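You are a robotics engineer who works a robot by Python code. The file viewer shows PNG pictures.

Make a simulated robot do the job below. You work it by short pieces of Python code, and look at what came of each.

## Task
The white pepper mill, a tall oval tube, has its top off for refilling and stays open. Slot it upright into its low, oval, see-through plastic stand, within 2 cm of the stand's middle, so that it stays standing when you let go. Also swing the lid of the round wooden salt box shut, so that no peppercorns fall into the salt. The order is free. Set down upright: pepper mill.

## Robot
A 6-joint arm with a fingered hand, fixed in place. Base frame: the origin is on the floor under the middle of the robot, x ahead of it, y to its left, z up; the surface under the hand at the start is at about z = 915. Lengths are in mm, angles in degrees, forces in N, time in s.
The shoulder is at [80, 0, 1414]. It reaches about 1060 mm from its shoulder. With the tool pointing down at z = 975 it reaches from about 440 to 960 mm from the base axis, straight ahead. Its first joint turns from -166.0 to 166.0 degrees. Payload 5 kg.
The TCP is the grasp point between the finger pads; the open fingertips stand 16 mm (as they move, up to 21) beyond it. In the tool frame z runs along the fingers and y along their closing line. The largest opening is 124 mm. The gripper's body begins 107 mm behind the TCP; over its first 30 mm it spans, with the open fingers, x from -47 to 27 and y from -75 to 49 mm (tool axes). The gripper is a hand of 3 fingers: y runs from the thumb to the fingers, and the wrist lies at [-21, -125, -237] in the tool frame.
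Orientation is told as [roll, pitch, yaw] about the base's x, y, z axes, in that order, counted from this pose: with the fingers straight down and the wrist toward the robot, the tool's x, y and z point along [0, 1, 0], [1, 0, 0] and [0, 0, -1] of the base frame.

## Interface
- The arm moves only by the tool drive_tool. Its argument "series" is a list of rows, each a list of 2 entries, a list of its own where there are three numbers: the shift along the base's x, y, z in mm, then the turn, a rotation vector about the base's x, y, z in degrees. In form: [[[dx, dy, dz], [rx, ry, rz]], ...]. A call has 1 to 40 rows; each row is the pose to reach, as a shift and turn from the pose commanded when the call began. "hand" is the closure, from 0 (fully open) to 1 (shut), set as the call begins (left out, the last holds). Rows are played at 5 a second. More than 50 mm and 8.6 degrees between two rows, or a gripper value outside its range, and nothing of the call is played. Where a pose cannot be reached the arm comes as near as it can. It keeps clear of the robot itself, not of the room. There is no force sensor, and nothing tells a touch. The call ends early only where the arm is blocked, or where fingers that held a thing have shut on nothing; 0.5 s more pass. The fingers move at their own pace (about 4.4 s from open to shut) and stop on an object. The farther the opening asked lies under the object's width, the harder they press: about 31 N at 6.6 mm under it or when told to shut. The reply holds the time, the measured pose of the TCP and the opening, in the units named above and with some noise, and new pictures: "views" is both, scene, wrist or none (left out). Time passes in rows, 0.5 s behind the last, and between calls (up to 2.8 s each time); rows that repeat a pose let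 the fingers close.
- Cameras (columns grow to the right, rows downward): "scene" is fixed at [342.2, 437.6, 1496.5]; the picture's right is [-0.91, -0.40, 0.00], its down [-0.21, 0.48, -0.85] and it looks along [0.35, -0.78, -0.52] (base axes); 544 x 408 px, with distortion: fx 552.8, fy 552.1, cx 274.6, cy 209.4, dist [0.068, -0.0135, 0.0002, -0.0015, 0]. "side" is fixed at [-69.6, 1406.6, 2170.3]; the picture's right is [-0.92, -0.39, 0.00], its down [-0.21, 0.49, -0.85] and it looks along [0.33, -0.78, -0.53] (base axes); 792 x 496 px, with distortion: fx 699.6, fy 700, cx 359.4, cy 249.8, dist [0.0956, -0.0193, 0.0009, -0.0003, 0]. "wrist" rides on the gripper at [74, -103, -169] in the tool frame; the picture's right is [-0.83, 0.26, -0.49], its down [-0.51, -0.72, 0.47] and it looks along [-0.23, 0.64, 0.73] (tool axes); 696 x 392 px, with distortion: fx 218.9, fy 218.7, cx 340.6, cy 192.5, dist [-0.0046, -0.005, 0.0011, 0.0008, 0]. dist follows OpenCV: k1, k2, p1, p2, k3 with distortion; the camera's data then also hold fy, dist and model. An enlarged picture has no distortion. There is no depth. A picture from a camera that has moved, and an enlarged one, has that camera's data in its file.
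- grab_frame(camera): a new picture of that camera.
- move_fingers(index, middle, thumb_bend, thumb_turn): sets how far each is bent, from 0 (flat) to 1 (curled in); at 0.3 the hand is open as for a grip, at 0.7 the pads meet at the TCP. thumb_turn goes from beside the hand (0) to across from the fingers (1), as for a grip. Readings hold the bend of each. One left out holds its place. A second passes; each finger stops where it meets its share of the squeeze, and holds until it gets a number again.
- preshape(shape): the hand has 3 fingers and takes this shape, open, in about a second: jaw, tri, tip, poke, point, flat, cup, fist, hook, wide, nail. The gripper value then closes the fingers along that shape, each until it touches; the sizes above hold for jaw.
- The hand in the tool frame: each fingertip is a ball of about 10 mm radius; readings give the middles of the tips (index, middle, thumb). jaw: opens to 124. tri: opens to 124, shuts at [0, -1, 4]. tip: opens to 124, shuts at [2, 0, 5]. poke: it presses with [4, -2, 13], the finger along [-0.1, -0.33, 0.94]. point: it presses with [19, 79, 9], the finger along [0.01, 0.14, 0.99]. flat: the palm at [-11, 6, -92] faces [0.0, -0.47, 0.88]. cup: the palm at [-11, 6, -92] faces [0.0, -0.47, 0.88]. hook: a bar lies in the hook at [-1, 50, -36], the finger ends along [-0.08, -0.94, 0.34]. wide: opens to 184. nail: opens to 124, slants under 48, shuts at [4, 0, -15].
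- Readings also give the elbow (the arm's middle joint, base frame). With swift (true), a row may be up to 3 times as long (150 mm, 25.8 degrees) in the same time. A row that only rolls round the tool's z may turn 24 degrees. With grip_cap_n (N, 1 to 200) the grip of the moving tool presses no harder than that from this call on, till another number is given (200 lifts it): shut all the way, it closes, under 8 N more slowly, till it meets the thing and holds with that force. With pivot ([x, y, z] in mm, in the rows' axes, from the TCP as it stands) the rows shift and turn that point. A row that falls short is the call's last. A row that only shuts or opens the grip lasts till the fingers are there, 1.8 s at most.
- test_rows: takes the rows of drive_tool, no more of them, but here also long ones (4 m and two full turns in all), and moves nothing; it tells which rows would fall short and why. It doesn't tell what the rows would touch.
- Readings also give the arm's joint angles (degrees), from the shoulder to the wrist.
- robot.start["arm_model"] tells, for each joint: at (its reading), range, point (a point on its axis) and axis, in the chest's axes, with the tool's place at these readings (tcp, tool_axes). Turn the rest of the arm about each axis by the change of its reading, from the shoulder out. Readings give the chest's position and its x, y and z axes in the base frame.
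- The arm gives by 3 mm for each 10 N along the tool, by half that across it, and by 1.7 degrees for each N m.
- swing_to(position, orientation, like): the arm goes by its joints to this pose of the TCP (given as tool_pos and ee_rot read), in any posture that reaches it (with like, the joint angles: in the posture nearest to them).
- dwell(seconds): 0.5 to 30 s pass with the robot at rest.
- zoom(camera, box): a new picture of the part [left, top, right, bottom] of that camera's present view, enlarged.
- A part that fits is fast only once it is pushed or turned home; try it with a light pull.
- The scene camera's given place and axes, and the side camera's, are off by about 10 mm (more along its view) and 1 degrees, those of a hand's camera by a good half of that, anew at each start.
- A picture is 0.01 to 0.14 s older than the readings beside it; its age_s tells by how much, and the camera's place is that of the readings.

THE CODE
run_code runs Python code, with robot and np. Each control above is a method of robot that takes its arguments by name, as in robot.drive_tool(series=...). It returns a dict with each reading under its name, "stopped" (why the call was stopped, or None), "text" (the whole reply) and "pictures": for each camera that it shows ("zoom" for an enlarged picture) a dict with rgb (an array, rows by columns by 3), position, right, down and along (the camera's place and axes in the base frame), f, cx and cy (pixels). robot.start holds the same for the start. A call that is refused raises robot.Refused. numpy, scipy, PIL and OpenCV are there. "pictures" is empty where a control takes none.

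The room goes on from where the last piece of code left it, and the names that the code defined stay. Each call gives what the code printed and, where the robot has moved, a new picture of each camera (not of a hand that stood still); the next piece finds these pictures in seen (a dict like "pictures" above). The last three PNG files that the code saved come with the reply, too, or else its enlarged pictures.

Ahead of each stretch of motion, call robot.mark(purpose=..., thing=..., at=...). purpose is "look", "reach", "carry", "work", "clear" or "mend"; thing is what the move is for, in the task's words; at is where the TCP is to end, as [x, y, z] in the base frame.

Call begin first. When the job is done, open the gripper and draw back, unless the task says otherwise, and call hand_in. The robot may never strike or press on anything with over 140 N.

Request:
begin()

```text
The code runs in /workdir/runs/start0.
clock: 0.0
tool_pos: [646.2, -416.0, 1132.7]
ee_rot: [0.0, 0.0, 0.1]
finger_gap: 123.6
shape: jaw
bend: [0.3, 0.3, 0.3, 0.97]
fingertips: [[9.0, 71.5, 4.5], [-16.9, 71.8, 4.5], [0.9, -71.9, 2.4]]
joint angles: [44.7, 45.5, 0.0, 87.0, 25.8, -102.9, -32.2]
elbow: [311.7, -229.2, 1153.2]
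chest position: [-1.0, -0.8, 1413.7]
chest axes: [[1.0, 0.0, 0.0], [0.0, 1.0, 0.0001], [0.0, -0.0001, 1.0]]
at 0 s; pictures: scene, wrist, side
```

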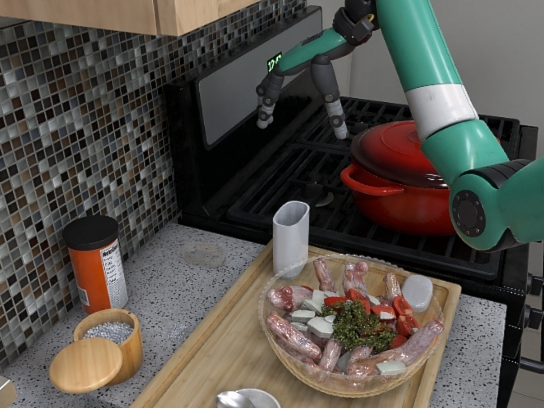

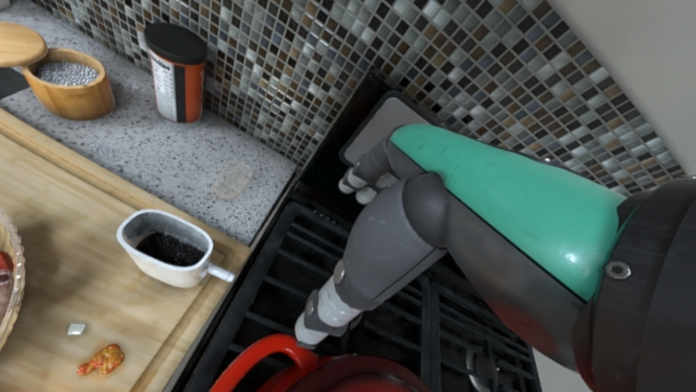

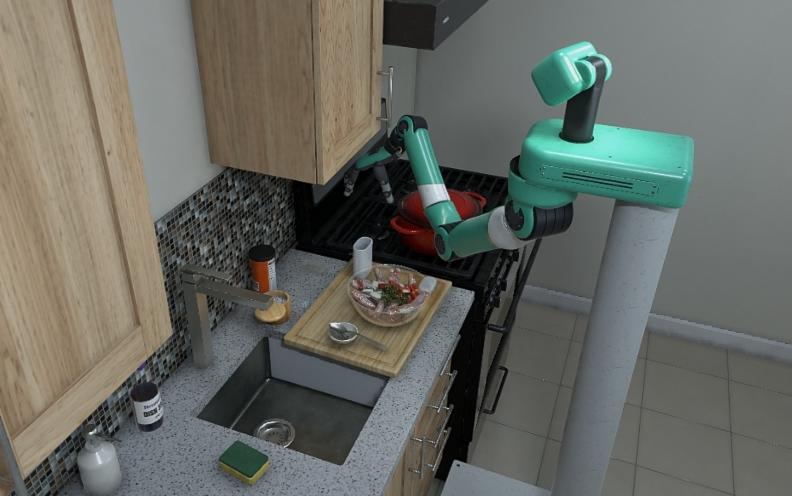

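```python
import json
from PIL import Image
for k,v in robot.start.items():
    if k!='pictures': print(k, v)
for k,p in robot.start['pictures'].items():
    print(k,{a:b for a,b in p.items() if a!='rgb'})
z1=robot.zoom(camera='scene',box=[160,180,330,300])
z2=robot.zoom(camera='scene',box=[30,280,190,400])
z3=robot.zoom(camera='wrist',box=[100,140,280,300])
```

```text
stopped None
text clock: 0.0
tool_pos: [646.2, -416.0, 1132.7]
ee_rot: [0.0, 0.0, 0.1]
finger_gap: 123.6
shape: jaw
bend: [0.3, 0.3, 0.3, 0.97]
fingertips: [[9.0, 71.5, 4.5], [-16.9, 71.8, 4.5], [0.9, -71.9, 2.4]]
joint angles: [44.7, 45.5, 0.0, 87.0, 25.8, -102.9, -32.2]
elbow: [311.7, -229.2, 1153.2]
chest position: [-1.0, -0.8, 1413.7]
chest axes: [[1.0, 0.0, 0.0], [0.0, 1.0, 0.0001], [0.0, -0.0001, 1.0]]
clock 0.0
tool_pos [646.2, -416.0, 1132.7]
ee_rot [0.0, 0.0, 0.1]
finger_gap 123.6
shape jaw
bend [0.3, 0.3, 0.3, 0.97]
fingertips [[9.0, 71.5, 4.5], [-16.9, 71.8, 4.5], [0.9, -71.9, 2.4]]
joint angles [44.7, 45.5, 0.0, 87.0, 25.8, -102.9, -32.2]
elbow [311.7, -229.2, 1153.2]
chest position [-1.0, -0.8, 1413.7]
chest axes [[1.0, 0.0, 0.0], [0.0, 1.0, 0.0001], [0.0, -0.0001, 1.0]]
arm_model {'at': [44.73, 45.46, 0.0, 86.98, 25.76, -102.92, -32.19], 'range': [[-164.0, 164.0], [-66.0, 124.0], [0.0, 0.0], [2.0, 147.0], [-164.0, 164.0], [-115.0, 55.0], [-172.0, 172.0]], 'point': [[80.0, 0.1, 106.9], [80.0, 0.1, 0.2], [143.0, -62.4, -87.1], [309.9, -227.7, -262.6], [390.6, -307.6, -212.4], [521.8, -437.6, -43.5], [563.9, -437.6, -99.4]], 'axis': [[0.0, -0.0001, -1.0], [-0.7038, -0.7104, 0.0], [0.0, 0.0, 0.0], [-0.7038, -0.7104, 0.0], [0.5242, -0.5193, 0.6749], [-0.4255, -0.8463, -0.3207], [0.6018, 0.0, -0.7986]], 'slides': [False, False, False, False, False, False, False], 'tcp': [646.6, -416.2, -281.0], 'tool_axes':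 [[0.0, 1.0, 0.0], [1.0, 0.0, 0.0], [0.0, 0.0, -1.0]]}
scene {'position': array([ 342.2,  437.6, 1496.5]), 'right': array([-0.9145, -0.4046,  0.    ]), 'down': array([-0.2112,  0.4774, -0.8529]), 'along': array([ 0.3451, -0.78  , -0.522 ]), 'f': 552.8, 'cx': 274.6, 'cy': 209.4, 'fy': 552.1, 'dist': array([ 0.068 , -0.0135,  0.0002, -0.0015,  0.    ]), 'model': 'radial', 'age_s': 0.113}
wrist {'position': array([ 543.1, -342.9, 1301.3]), 'right': array([ 0.262 , -0.8305,  0.4917]), 'down': array([-0.7213, -0.5069, -0.4719]), 'along': array([ 0.6411, -0.231 , -0.7318]), 'f': 218.9, 'cx': 340.6, 'cy': 192.5, 'fy': 218.7, 'dist': array([-0.0046, -0.005 ,  0.0011,  0.0008,  0.    ]), 'model': 'radial', 'age_s': 0.036}
side {'position': array([ -69.6, 1406.6, 2170.3]), 'right': array([-0.9225, -0.386 ,  0.    ]), 'down': array([-0.2056,  0.4913, -0.8464]), 'along': array([ 0.3267, -0.7808, -0.5326]), 'f': 699.6, 'cx': 359.4, 'cy': 249.8, 'fy': 700.0, 'dist': array([ 0.0956, -0.0193,  0.0009, -0.0003,  0.    ]), 'model': 'radial', 'age_s': 0.073}
at 0 s; pictures: 002_zoom.png, 003_zoom.png, 004_zoom.png
```

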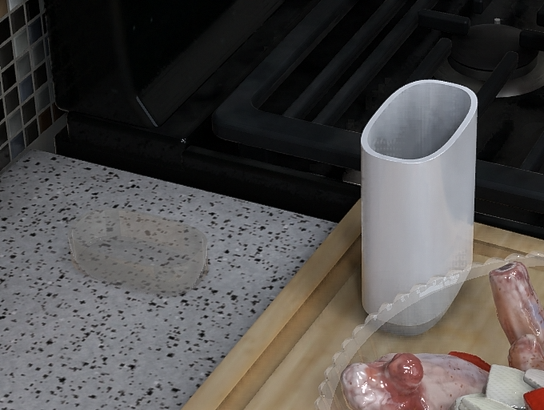

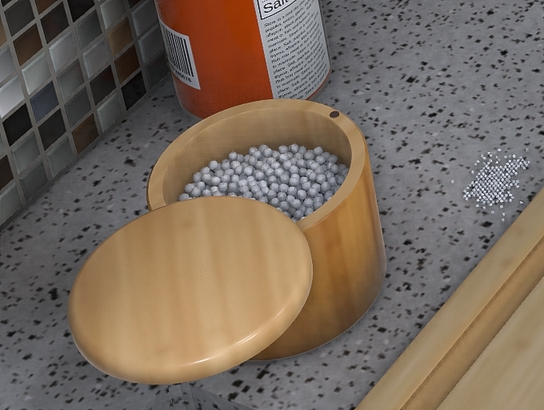

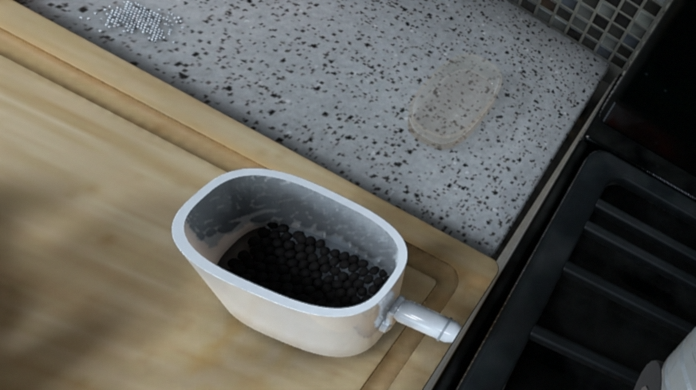

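```python
import cv2
def ray(p,u,v):
    fy=p.get('fy',p['f'])
    d=p.get('dist',None)
    if d is not None and np.any(np.array(d)!=0):
        K=np.array([[p['f'],0,p['cx']],[0,fy,p['cy']],[0,0,1]])
        x,y=cv2.undistortPoints(np.array([[[u,v]]],float),K,np.array(d,float))[0,0]
    else:
        x=(u-p['cx'])/p['f'];y=(v-p['cy'])/fy
    r=np.array(p['right'])*x+np.array(p['down'])*y+np.array(p['along'])
    return np.array(p['position'],float), r/np.linalg.norm(r)
def onz(p,u,v,z):
    o,r=ray(p,u,v); return o+r*(z-o[2])/r[2]
def proj(p,P):
    P=np.atleast_2d(np.array(P,float))-np.array(p['position'])
    c=np.stack([P@np.array(p['right']),P@np.array(p['down']),P@np.array(p['along'])],1)
    fy=p.get('fy',p['f']); d=p.get('dist',None)
    K=np.array([[p['f'],0,p['cx']],[0,fy,p['cy']],[0,0,1]])
    uv,_=cv2.projectPoints(c,np.zeros(3),np.zeros(3),K,np.array(d,float) if d is not None else np.zeros(5))
    return uv[:,0,:]
def tri(*obs):
    A=np.zeros((3,3));b=np.zeros(3);rs=[]
    for p,u,v in obs:
        o,r=ray(p,u,v);M=np.eye(3)-np.outer(r,r);A+=M;b+=M@o;rs.append((o,M))
    X=np.linalg.solve(A,b)
    return X,[round(float(np.linalg.norm(M@(X-o))),1) for o,M in rs]
def Z(cam,box): return robot.zoom(camera=cam,box=box)['pictures']['zoom']
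np.set_printoptions(precision=1,suppress=True)
z1=z1['pictures']['zoom'];z2=z2['pictures']['zoom'];z3=z3['pictures']['zoom']
print({a:b for a,b in z3.items() if a!='rgb'})
sst=Z('scene',[165,225,245,285])
wst=Z('wrist',[185,150,281,210])
dst=Z('side',[285,230,395,300])
```

```text
{'position': array([ 543.1, -342.9, 1301.3]), 'right': array([ 0.3, -0.8,  0.5]), 'down': array([-0.7, -0.5, -0.5]), 'along': array([ 0.6, -0.2, -0.7]), 'f': 522.7, 'cx': 713.5, 'cy': 128.4, 'age_s': 0.036}
at 0 s; pictures: 005_zoom.png, 006_zoom.png, 007_zoom.png
```

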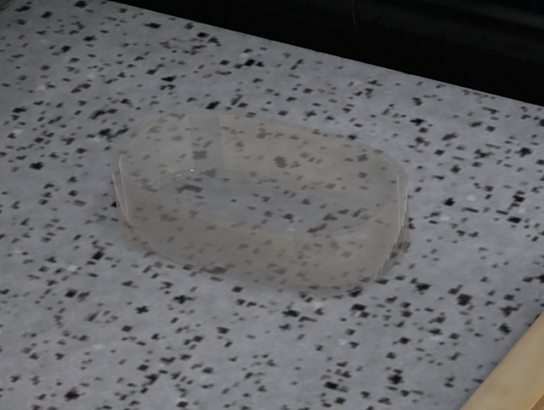

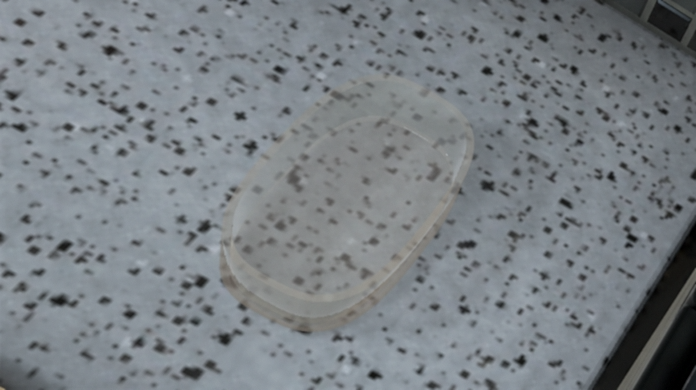

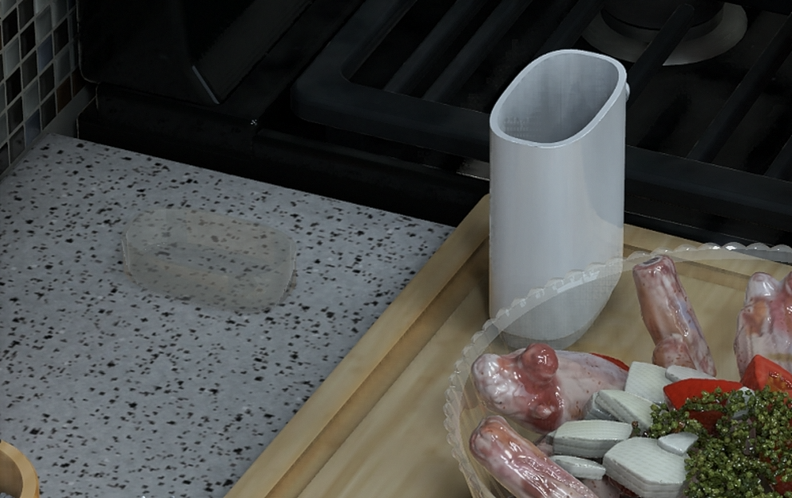

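```python
wm=Z('wrist',[108,200,244,296])
ws=Z('wrist',[0,10,140,130])
sm=Z('scene',[240,192,344,290])
```

```text
at 0 s; pictures: 008_zoom.png, 009_zoom.png, 010_zoom.png
```

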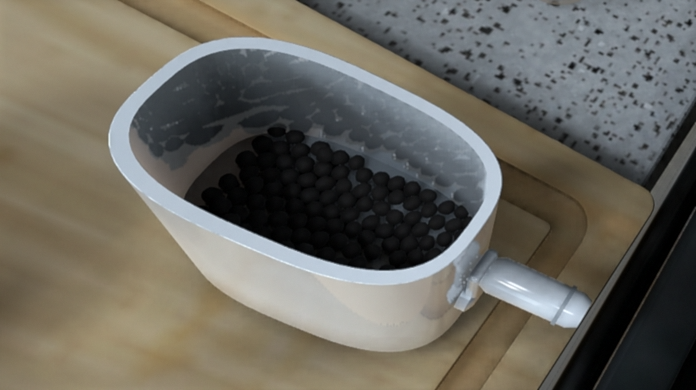

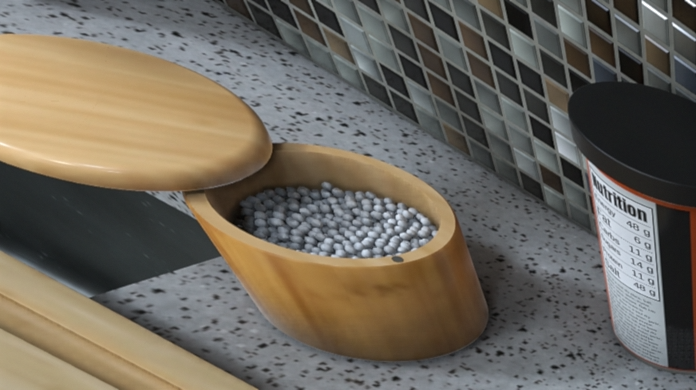

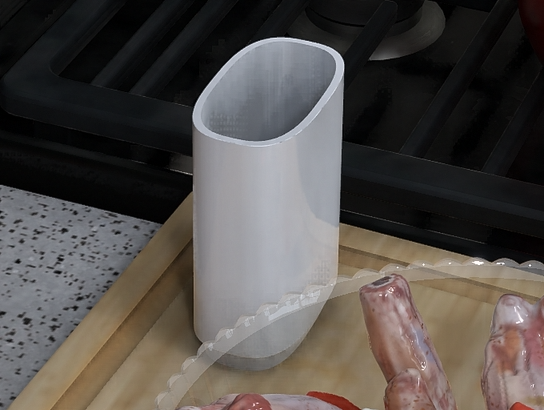

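```python
sh=Z('scene',[240,50,370,150])
dh=Z('side',[325,155,415,211])
ds=Z('side',[225,270,315,335])
```

```text
at 0 s; pictures: 011_zoom.png, 012_zoom.png, 013_zoom.png
```

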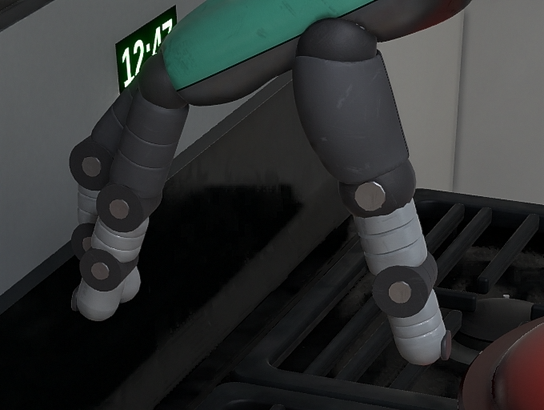

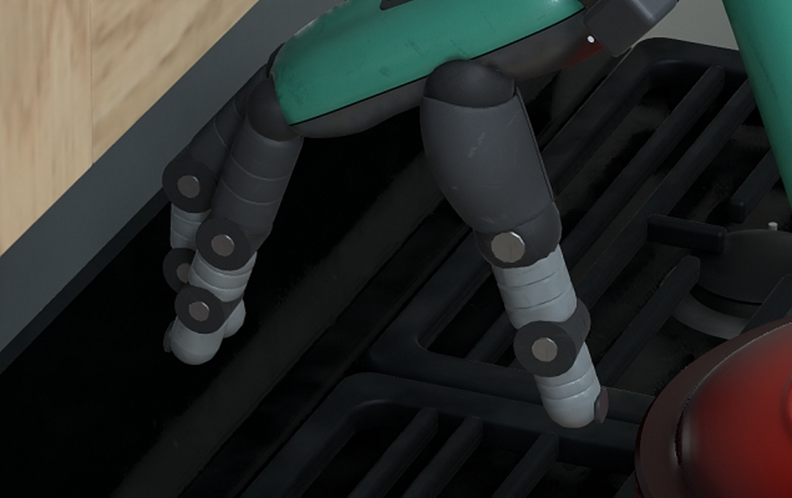

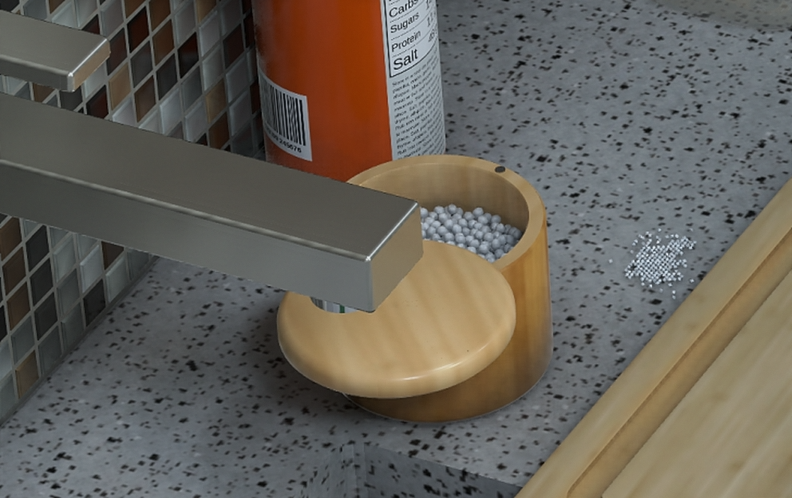

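```python
from scipy.spatial.transform import Rotation as Rot
R0=np.array([[0,1,0],[1,0,0],[0,0,-1.]]).T
def toolR(rpy): return Rot.from_euler('xyz',rpy,degrees=True).as_matrix()@R0
st=robot.start
P0=np.array(st['tool_pos']);T0=toolR(st['ee_rot'])
tips=np.array(st['fingertips'])@T0.T+P0
print(tips)
print('scene',proj(sh,tips)); print('side',proj(dh,tips))
W0=st['pictures']['wrist'];S0=st['pictures']['scene'];D0=st['pictures']['side']
print('wrist',proj(W0,tips))
print('dot',tri((z2,334,114),(ws,397,259),(ds,500,169)))
print('stand',tri((sst,262,205),(wst,345,205),(dst,210,258)))
print('milltop',tri((sm,268,92),(wm,305,160),(dst,558,98)))
print('corner',tri((z1,30,150),(z3,609,63),(dst,48,133)))
for p,u,v in [(sst,262,225),(wst,343,222),(dst,210,272)]: print(onz(p,u,v,915))
wh=Z('wrist',[270,140,450,360])
```

```text
[[ 717.7 -406.9 1128.2]
 [ 718.  -432.8 1128.2]
 [ 574.3 -415.2 1130.3]]
scene [[142.9 263. ]
 [166.2 242.6]
 [470.  304.2]]
side [[229.9 364.2]
 [257.1 333.5]
 [610.1 421.8]]
wrist [[352.5 182.3]
 [370.4 193.4]
 [319.3 320.6]]
dot (array([764. , -26.4, 973.3]), [10.7, 10.4, 15.8])
stand (array([ 779.9, -255.8,  916. ]), [12.8, 13.3, 17.8])
milltop (array([ 615.3, -267.6, 1036.9]), [13.4, 13.9, 14.8])
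corner (array([ 911.2, -343. ,  899.4]), [12.8, 10.7, 18.1])
[ 774.5 -231.1  915. ]
[ 760.2 -261.7  915. ]
[ 792.8 -273.7  915. ]
at 0 s; pictures: 014_zoom.png
```

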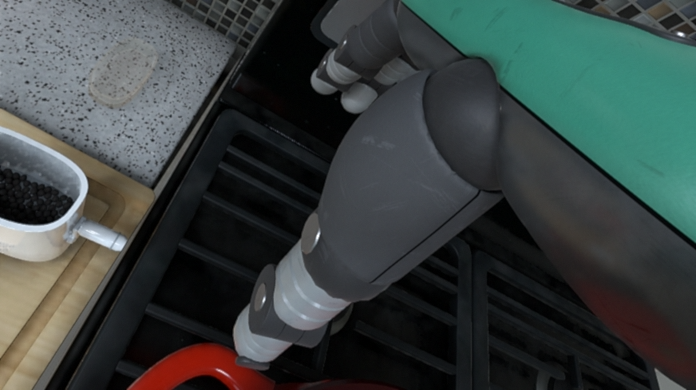

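```python
print(proj(wh,tips))
def rect(p,z,x0,x1,y0,y1,s):
    # picture: up = +x, left = +y
    xs=np.arange(x1,x0,-s);ys=np.arange(y1,y0,-s)
    X,Y=np.meshgrid(xs,ys,indexing='ij')
    uv=proj(p,np.stack([X.ravel(),Y.ravel(),np.full(X.size,z)],1)).astype(np.float32)
    return cv2.remap(p['rgb'],uv[:,0].reshape(X.shape),uv[:,1].reshape(X.shape),cv2.INTER_CUBIC)
sc=Z('scene',[120,215,280,335]); wc=Z('wrist',[110,100,310,240]); dc=Z('side',[265,245,365,310])
ims=[rect(p,915,660,930,-370,-40,0.6) for p in (sc,wc,dc)]
Image.fromarray(np.hstack(ims)).save('r.png')
wt=Z('wrist',[325,160,395,210]);wt2=Z('wrist',[280,290,370,356])
Image.fromarray(np.vstack([wt['rgb'],wt2['rgb']])).save('t.png')
print(proj(wt,tips),proj(wt2,tips))
```

```text
[[334.8  74.8]
 [366.4  94.4]
 [276.  319. ]]
[[ 289.5  173.8]
 [ 428.9  260.1]
 [  30.6 1250.4]] [[ 509.6 -629.9]
 [ 614.4 -564.9]
 [ 314.8  179.9]]
at 0 s; pictures: r.png, t.png
```

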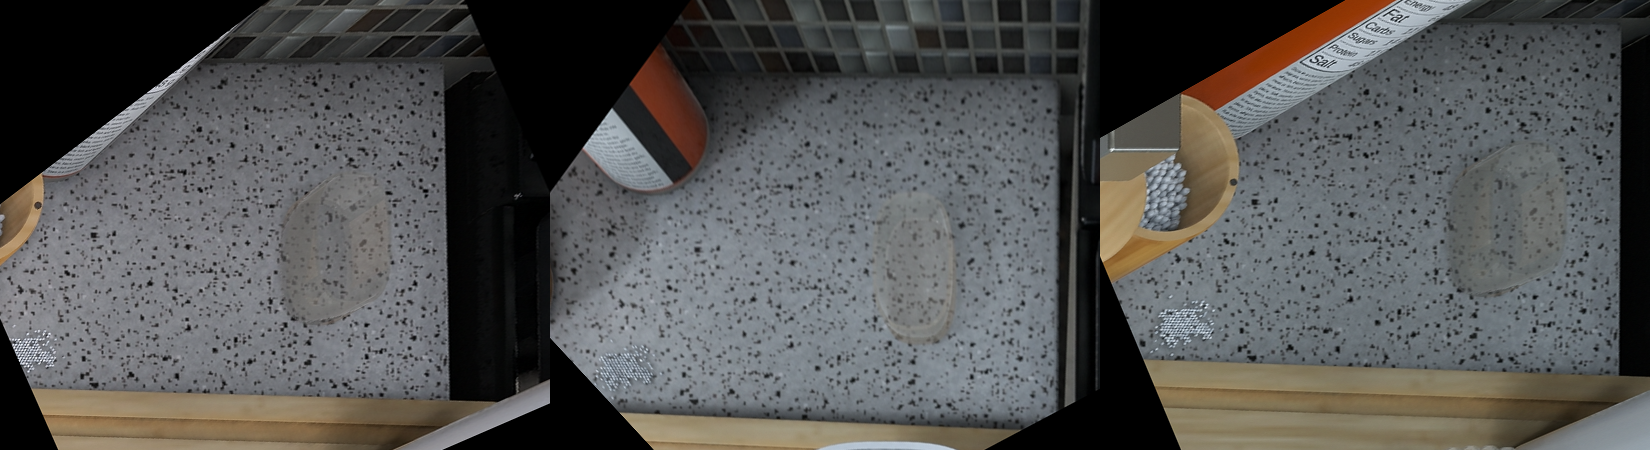

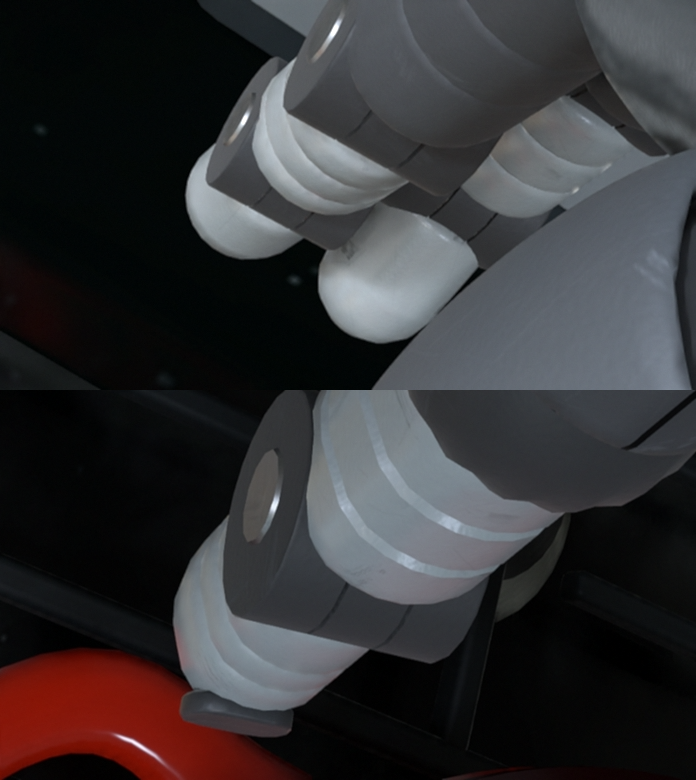

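```python
from scipy.optimize import least_squares
def gray(im): 
    g=cv2.cvtColor(im,cv2.COLOR_RGB2GRAY); return g
def match_rect(a,b,thr=3):
    sift=cv2.SIFT_create(contrastThreshold=0.02)
    ka,da=sift.detectAndCompute(gray(a),None);kb,db=sift.detectAndCompute(gray(b),None)
    m=cv2.BFMatcher().knnMatch(da,db,k=2)
    g=[x for x,y in m if x.distance<0.8*y.distance]
    pa=np.float32([ka[x.queryIdx].pt for x in g]);pb=np.float32([kb[x.trainIdx].pt for x in g])
    H,inl=cv2.findHomography(pa,pb,cv2.RANSAC,thr)
    inl=inl.ravel()>0
    return pa[inl],pb[inl],H
def r2w(pts,z,x1,y1,s): return np.stack([x1-pts[:,1]*s,y1-pts[:,0]*s,np.full(len(pts),z)],1)
pairs=[]
cams3=[sc,wc,dc];names=['S','W','D']
for i,j in [(0,1),(2,1),(0,2)]:
    pa,pb,H=match_rect(ims[i],ims[j],1.5)
    print(i,j,len(pa))
    ua=proj(cams3[i],r2w(pa,915,930,-40,0.6));ub=proj(cams3[j],r2w(pb,915,930,-40,0.6))
    pairs.append((names[i],cams3[i],ua,names[j],cams3[j],ub))
def rectx(p,x,y0,y1,z0,z1,s):
    zs=np.arange(z1,z0,-s);ys=np.arange(y1,y0,-s)
    Zz,Y=np.meshgrid(zs,ys,indexing='ij')
    uv=proj(p,np.stack([np.full(Y.size,x),Y.ravel(),Zz.ravel()],1)).astype(np.float32)
    return cv2.remap(p['rgb'],uv[:,0].reshape(Y.shape),uv[:,1].reshape(Y.shape),cv2.INTER_CUBIC)
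sw=Z('scene',[0,40,260,300]);ww=Z('wrist',[100,0,400,180]);dw=Z('side',[170,165,310,290])
imw=[rectx(p,x,-360,60,910,1250,0.7) for p,x in ((sw,893),(ww,885),(dw,918))]
Image.fromarray(np.hstack(imw)).save('r.png')
```

```text
0 1 1029
2 1 1248
0 2 1421
at 0 s; pictures: r.png
```

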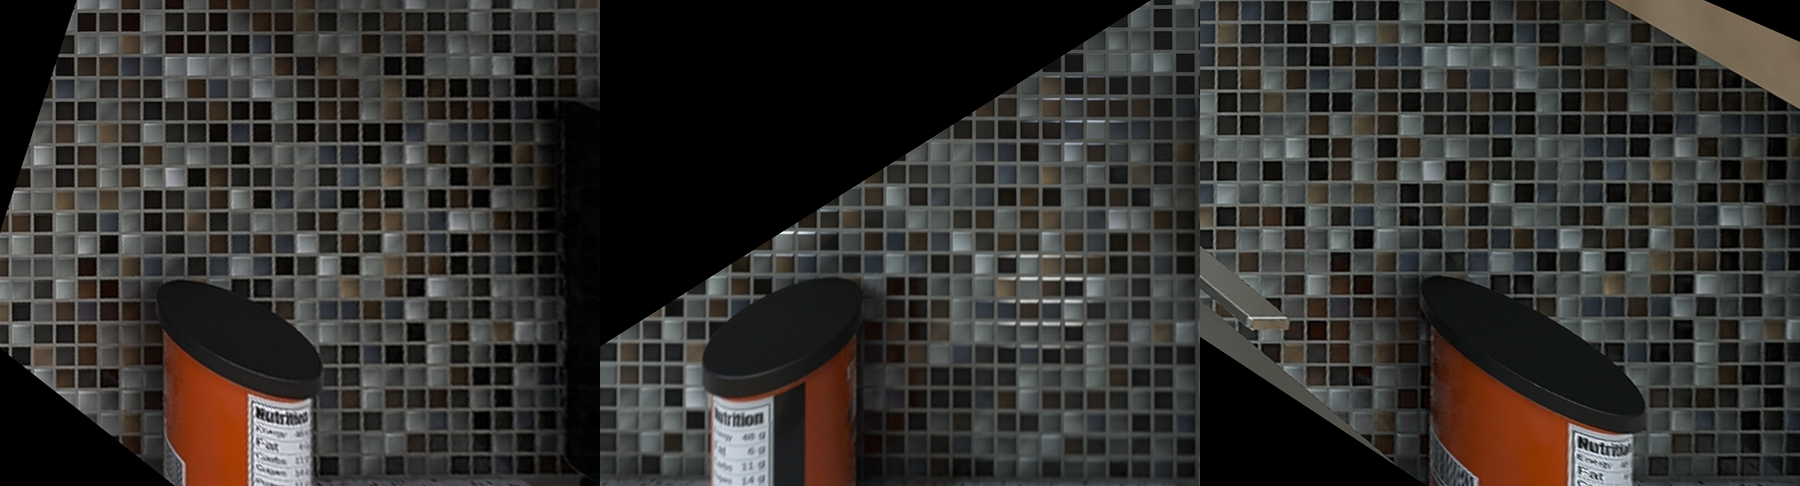

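```python
wpairs=[];camsw=[sw,ww,dw];xw=[893,885,918]
def rx2w(pts,x): return np.stack([np.full(len(pts),x),60-pts[:,0]*0.7,1250-pts[:,1]*0.7],1)
for i,j in [(0,1),(2,1),(0,2)]:
    pa,pb,H=match_rect(imw[i],imw[j],1.5)
    print(i,j,len(pa),np.median(pb-pa,0))
    wpairs.append((names[i],camsw[i],proj(camsw[i],rx2w(pa,xw[i])),names[j],camsw[j],proj(camsw[j],rx2w(pb,xw[j]))))
def rays(p,uv):
    return np.array([ray(p,u,v)[1] for u,v in uv])
rng=np.random.default_rng(0)
def prep(pl,n=120):
    out=[]
    for a,pa,ua,b,pb,ub in pl:
        idx=rng.permutation(len(ua))[:n]
        out.append((a,np.array(pa['position']),rays(pa,ua[idx]),b,np.array(pb['position']),rays(pb,ub[idx])))
    return out
CP=prep(pairs);WP=prep(wpairs)
tipobs=[('S',sh,[(98,301),(122,284),(422,342)]),('D',dh,[(193,342),(224,315),(571,402)]),('W',wt,[(245,200),(378,284),None]),('W',wt2,[None,None,(245,242)])]
def unpack(x):
    return {n:(x[6*i:6*i+3],Rot.from_rotvec(np.radians(x[6*i+3:6*i+6])).as_matrix()) for i,n in enumerate(names)}
def res(x):
    C=unpack(x);zc,xw_,ang=x[18:21];r=[]
    for i,n in enumerate(names):
        s=0.6 if n=='W' else 1
        r+=list(x[6*i:6*i+3]/(8*s))+list(x[6*i+3:6*i+6]/(0.7*s))
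    r.append((zc-915)/3);r.append(ang/3)
    nw=np.array([np.cos(np.radians(ang)),np.sin(np.radians(ang)),0])
    for PL,n,d in ((CP,np.array([0,0,1.]),zc),(WP,nw,xw_)):
        for a,oa,ra,b,ob,rb in PL:
            oa=oa+C[a][0];ob=ob+C[b][0];ra=ra@C[a][1].T;rb=rb@C[b][1].T
            A=oa+ra*((d-oa@n)/(ra@n))[:,None];B=ob+rb*((d-ob@n)/(rb@n))[:,None]
            r+=list(((A-B)/1.5).ravel())
    for n,p,obs in tipobs:
        for t,uv in zip(tips,obs):
            if uv is None: continue
            o,d=ray(p,*uv);o=o+C[n][0];d=C[n][1]@d
            v=t-o;r+=list((v-d*(v@d))/1.0)
    return np.array(r)
x0=np.zeros(21);x0[18]=915;x0[19]=890
sol=least_squares(res,x0,loss='soft_l1')
np.set_printoptions(precision=2,suppress=True)
print(sol.x[:18].reshape(3,6),sol.x[18:],np.std(sol.fun[20:-27]),sol.fun[-27:].reshape(-1,3))
cov=np.linalg.inv(sol.jac.T@sol.jac);print(np.sqrt(np.diag(cov)))
```

```text
0 1 180 [57.4 -1.9]
2 1 122 [-9.1  3.7]
0 2 437 [62.9 -5.9]
[[ -7.78 -10.73   9.25  -0.2   -0.35  -0.62]
 [  5.53  -5.8    1.71  -0.01  -0.48   0.32]
 [  1.49   2.48  -3.5   -0.08   0.43  -0.22]] [912.17 900.84  -0.09] 0.15866506879232023 [[ 0.34  0.43 -0.6 ]
 [ 0.77 -0.11  1.02]
 [-0.34 -0.06 -0.09]
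 [-0.53 -0.01 -0.39]
 [ 0.95 -0.02  0.76]
 [-1.19 -0.38 -0.07]
 [-0.38  0.52 -0.54]
 [-0.48 -0.87 -0.05]
 [ 1.4   0.05  0.18]]
[3.   3.14 1.65 0.06 0.06 0.19 0.99 0.99 0.96 0.08 0.11 0.19 6.27 6.74
 3.98 0.05 0.05 0.19 1.16 1.8  0.19]
at 0 s; pictures: none, as the robot has not moved
```

```python
CC=unpack(sol.x);ZC=sol.x[18]
# wrist correction in tool frame
Wdt=T0.T@CC['W'][0];WdR=T0.T@CC['W'][1]@T0
def camR(p): return np.stack([p['right'],p['down'],p['along']],1)
Wc=camR(W0)
Wdt_c=Wc.T@CC['W'][0];WdR_c=Wc.T@CC['W'][1]@Wc
def fix(p,n):
    q=dict(p)
    if n=='W':
        M=camR(p);q['position']=np.array(p['position'])+M@Wdt_c;M=M@WdR_c
    else:
        q['position']=np.array(p['position'])+CC[n][0];M=CC[n][1]@camR(p)
    q['right'],q['down'],q['along']=M.T
    return q
F=dict(z1=fix(z1,'S'),z2=fix(z2,'S'),z3=fix(z3,'W'),sst=fix(sst,'S'),wst=fix(wst,'W'),dst=fix(dst,'D'),wm=fix(wm,'W'),ws=fix(ws,'W'),sm=fix(sm,'S'),ds=fix(ds,'D'),S=fix(S0,'S'),W=fix(W0,'W'),D=fix(D0,'D'))
print('dot',tri((F['z2'],334,114),(F['ws'],397,259),(F['ds'],500,169)))
print('stand',tri((F['sst'],262,205),(F['wst'],345,205),(F['dst'],210,258)))
print('milltop',tri((F['sm'],268,92),(F['wm'],305,160),(F['dst'],558,98)))
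print('corner',tri((F['z1'],30,150),(F['z3'],609,63),(F['dst'],48,133)))
```

```text
dot (array([759.11, -38.45, 976.2 ]), [0.3, 0.2, 0.1])
stand (array([ 772.1 , -264.47,  922.86]), [0.6, 0.9, 1.0])
milltop (array([ 609.42, -277.17, 1040.59]), [0.7, 1.0, 0.6])
corner (array([ 898.11, -347.53,  911.32]), [0.7, 1.0, 0.6])
at 0 s; pictures: none, as the robot has not moved
```

```python
def grid(im,x0,x1,y0,y1,s,step=10,lab=2):
    im=im.copy();ov=im.copy()
    for x in np.arange(np.ceil(x0/step)*step,x1,step):
        r=int(round((x1-x)/s));cv2.line(ov,(0,r),(im.shape[1],r),(0,255,0),1)
    for y in np.arange(np.ceil(y0/step)*step,y1,step):
        c=int(round((y1-y)/s));cv2.line(ov,(c,0),(c,im.shape[0]),(0,255,0),1)
    im=cv2.addWeighted(im,0.82,ov,0.18,0)
    for x in np.arange(np.ceil(x0/step/lab)*step*lab,x1,step*lab):
        cv2.putText(im,str(int(x)),(0,int((x1-x)/s)),0,0.4,(255,255,0),1)
    for y in np.arange(np.ceil(y0/step/lab)*step*lab,y1,step*lab):
        cv2.putText(im,str(int(y)),(int((y1-y)/s),12),0,0.4,(255,255,0),1)
    return im
def RG(p,z,x0,x1,y0,y1,s,step=10,gain=None):
    im=rect(p,z,x0,x1,y0,y1,s)
    if gain: im=np.clip((im.astype(float)-np.median(im))*gain+128,0,255).astype(np.uint8)
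    return grid(im,x0,x1,y0,y1,s,step)
Image.fromarray(np.hstack([RG(F[k],1040.6,570,650,-327,-227,0.18) for k in('sm','wm','dst')])).save('a.png')
Image.fromarray(np.hstack([RG(F[k],930,715,830,-315,-215,0.18,gain=2) for k in('sst','wst','dst')])).save('b.png')
Image.fromarray(np.hstack([RG(F[k],976.2,680,860,-60,120,0.33) for k in('z2','ws','ds')])).save('c.png')
```

```text
at 0 s; pictures: a.png, b.png, c.png
```

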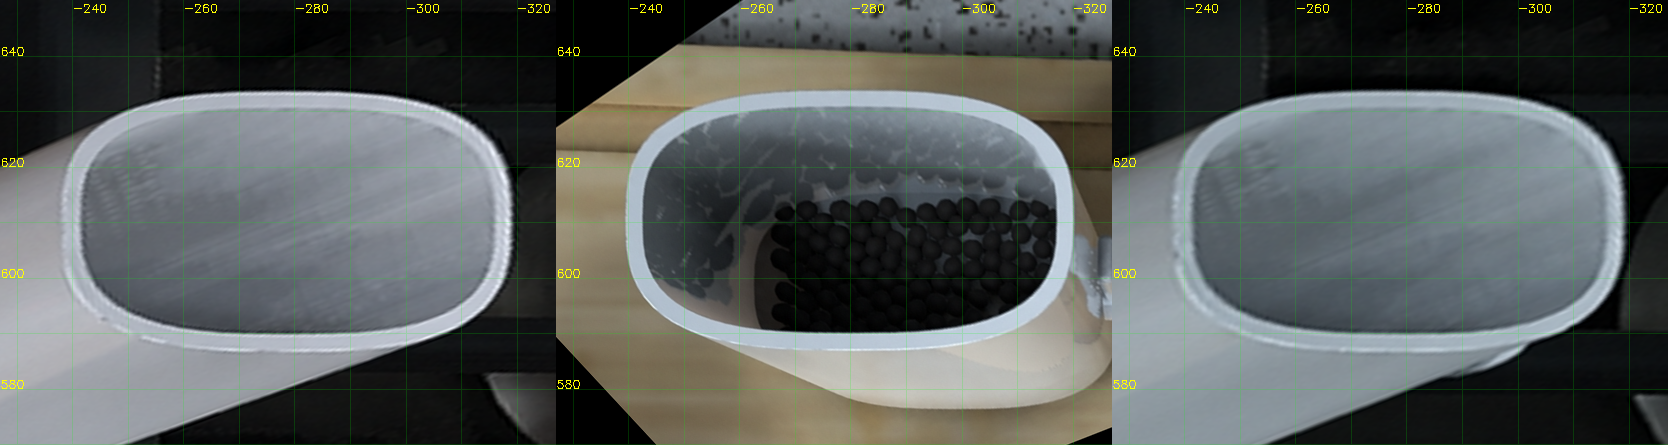

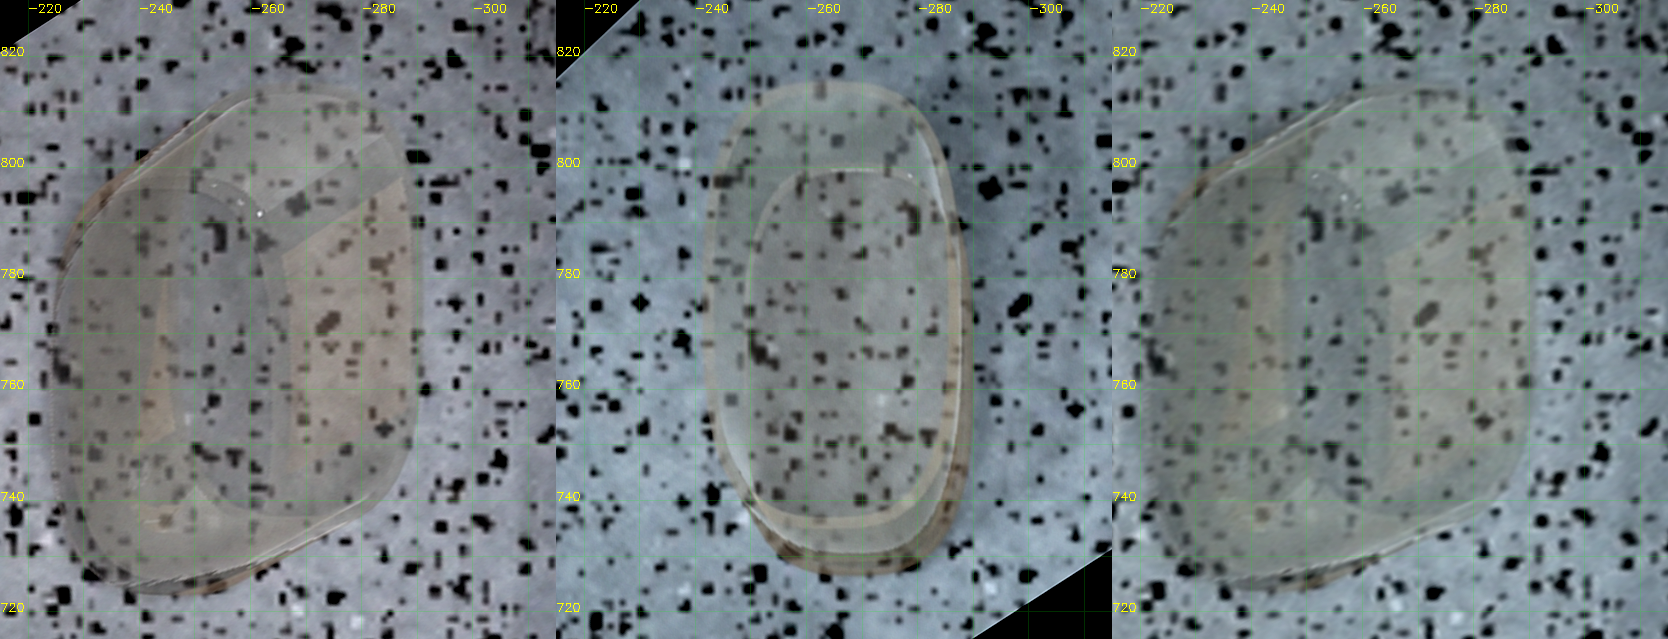

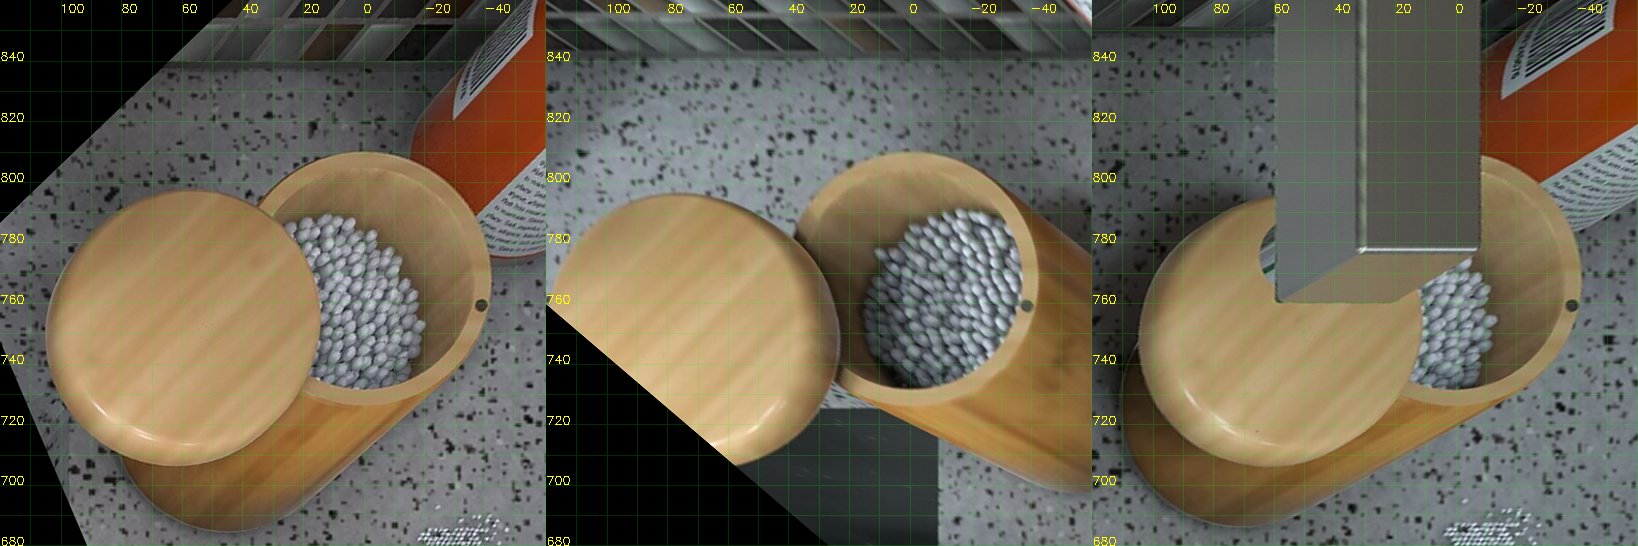

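```python
sf=fix(Z('scene',[262,245,322,290]),'S');df=fix(Z('side',[340,258,384,286]),'D')
def sup(cx,cy,a,b,yaw,z,n=3,N=120):
    t=np.linspace(0,2*np.pi,N)
    u=a*np.sign(np.cos(t))*np.abs(np.cos(t))**(2/n);v=b*np.sign(np.sin(t))*np.abs(np.sin(t))**(2/n)
    c,s=np.cos(np.radians(yaw)),np.sin(np.radians(yaw))
    return np.stack([cx+c*u-s*v,cy+s*u+c*v,np.full(N,z)],1)
def draw(p,curves,im=None,k=1,gain=None):
    im=p['rgb'].copy() if im is None else im
    if gain: im=np.clip((im.astype(float)-np.median(im))*gain+128,0,255).astype(np.uint8)
    if k!=1: im=cv2.resize(im,None,fx=k,fy=k,interpolation=cv2.INTER_CUBIC)
    cols=[(255,0,0),(0,255,0),(0,128,255),(255,255,0),(255,0,255),(0,255,255)]
    for i,c in enumerate(curves):
        for u,v in (proj(p,c)+0.5)*k-0.5:
            if abs(u)<1e4 and abs(v)<1e4: cv2.circle(im,(int(round(u)),int(round(v))),1,cols[i%6],-1)
    return im
def save(n,*ims):
    h=max(i.shape[0] for i in ims)
    Image.fromarray(np.hstack([np.pad(i,((0,h-i.shape[0]),(0,0),(0,0))) for i in ims])).save(n)
print('board corner',tri((F['sm'],193,190),(F['wm'],651,195),(F['dst'],488,194)))
save('a.png',draw(sf,[],k=1.5,gain=1.5),draw(df,[],k=1.3,gain=1.5))
cs=[sup(610.3,-279,40.3,23.3,90,z) for z in (1041,945,932)]
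save('b.png',draw(F['sm'],cs,k=1.6),draw(F['wm'],cs,k=1.4))
```

```text
board corner (array([ 674.83, -353.94,  929.9 ]), [0.5, 0.2, 0.3])
at 0 s; pictures: a.png, b.png
```

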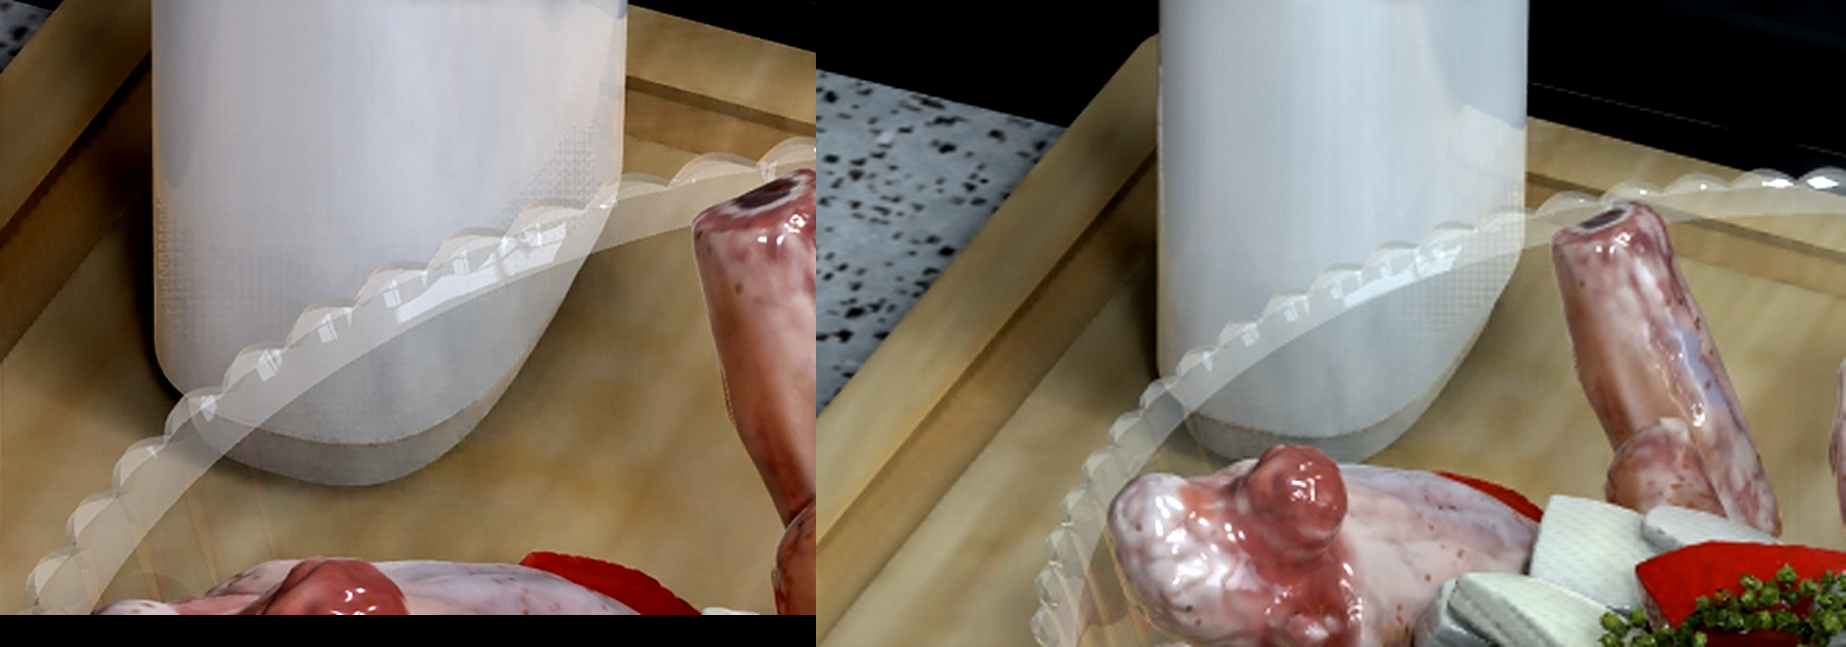

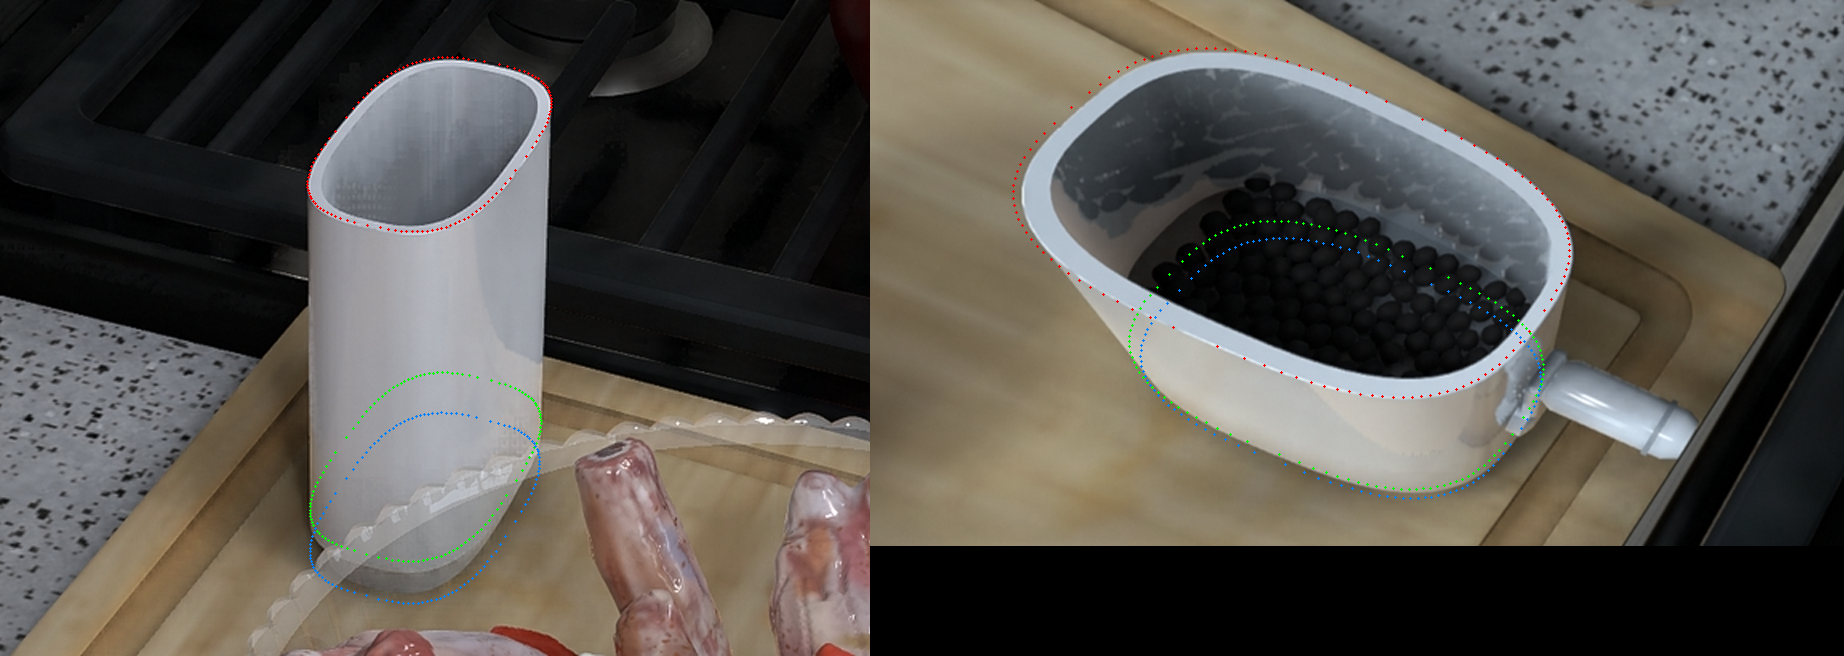

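```python
def ZA(cam,box,n=4):
    ps=[Z(cam,box) for _ in range(n)]
    p=dict(ps[0]);p['rgb']=np.mean([q['rgb'] for q in ps],0).astype(np.uint8)
    for k in('position','right','down','along'): p[k]=np.mean([q[k] for q in ps],0)
    return fix(p,{'scene':'S','wrist':'W','side':'D'}[cam])
wst2=ZA('wrist',[205,157,261,205]);sst2=ZA('scene',[176,235,232,277]);dst2=ZA('side',[298,256,330,276])
save('a.png',draw(wst2,[],k=2.2,gain=2.5))
save('b.png',draw(sst2,[],k=1.6,gain=2.5),draw(dst2,[],k=1.3,gain=2.5))
cs=[sup(610.3,-279.7,40,23,90,942),sup(610.3,-279.7,36,19,90,930),sup(610.3,-279.7,34,17,90,930)]
save('c.png',draw(sf,cs,k=1.5,gain=1.5),draw(df,cs,k=1.3,gain=1.5))
```

```text
at 0 s; pictures: a.png, b.png, c.png
```

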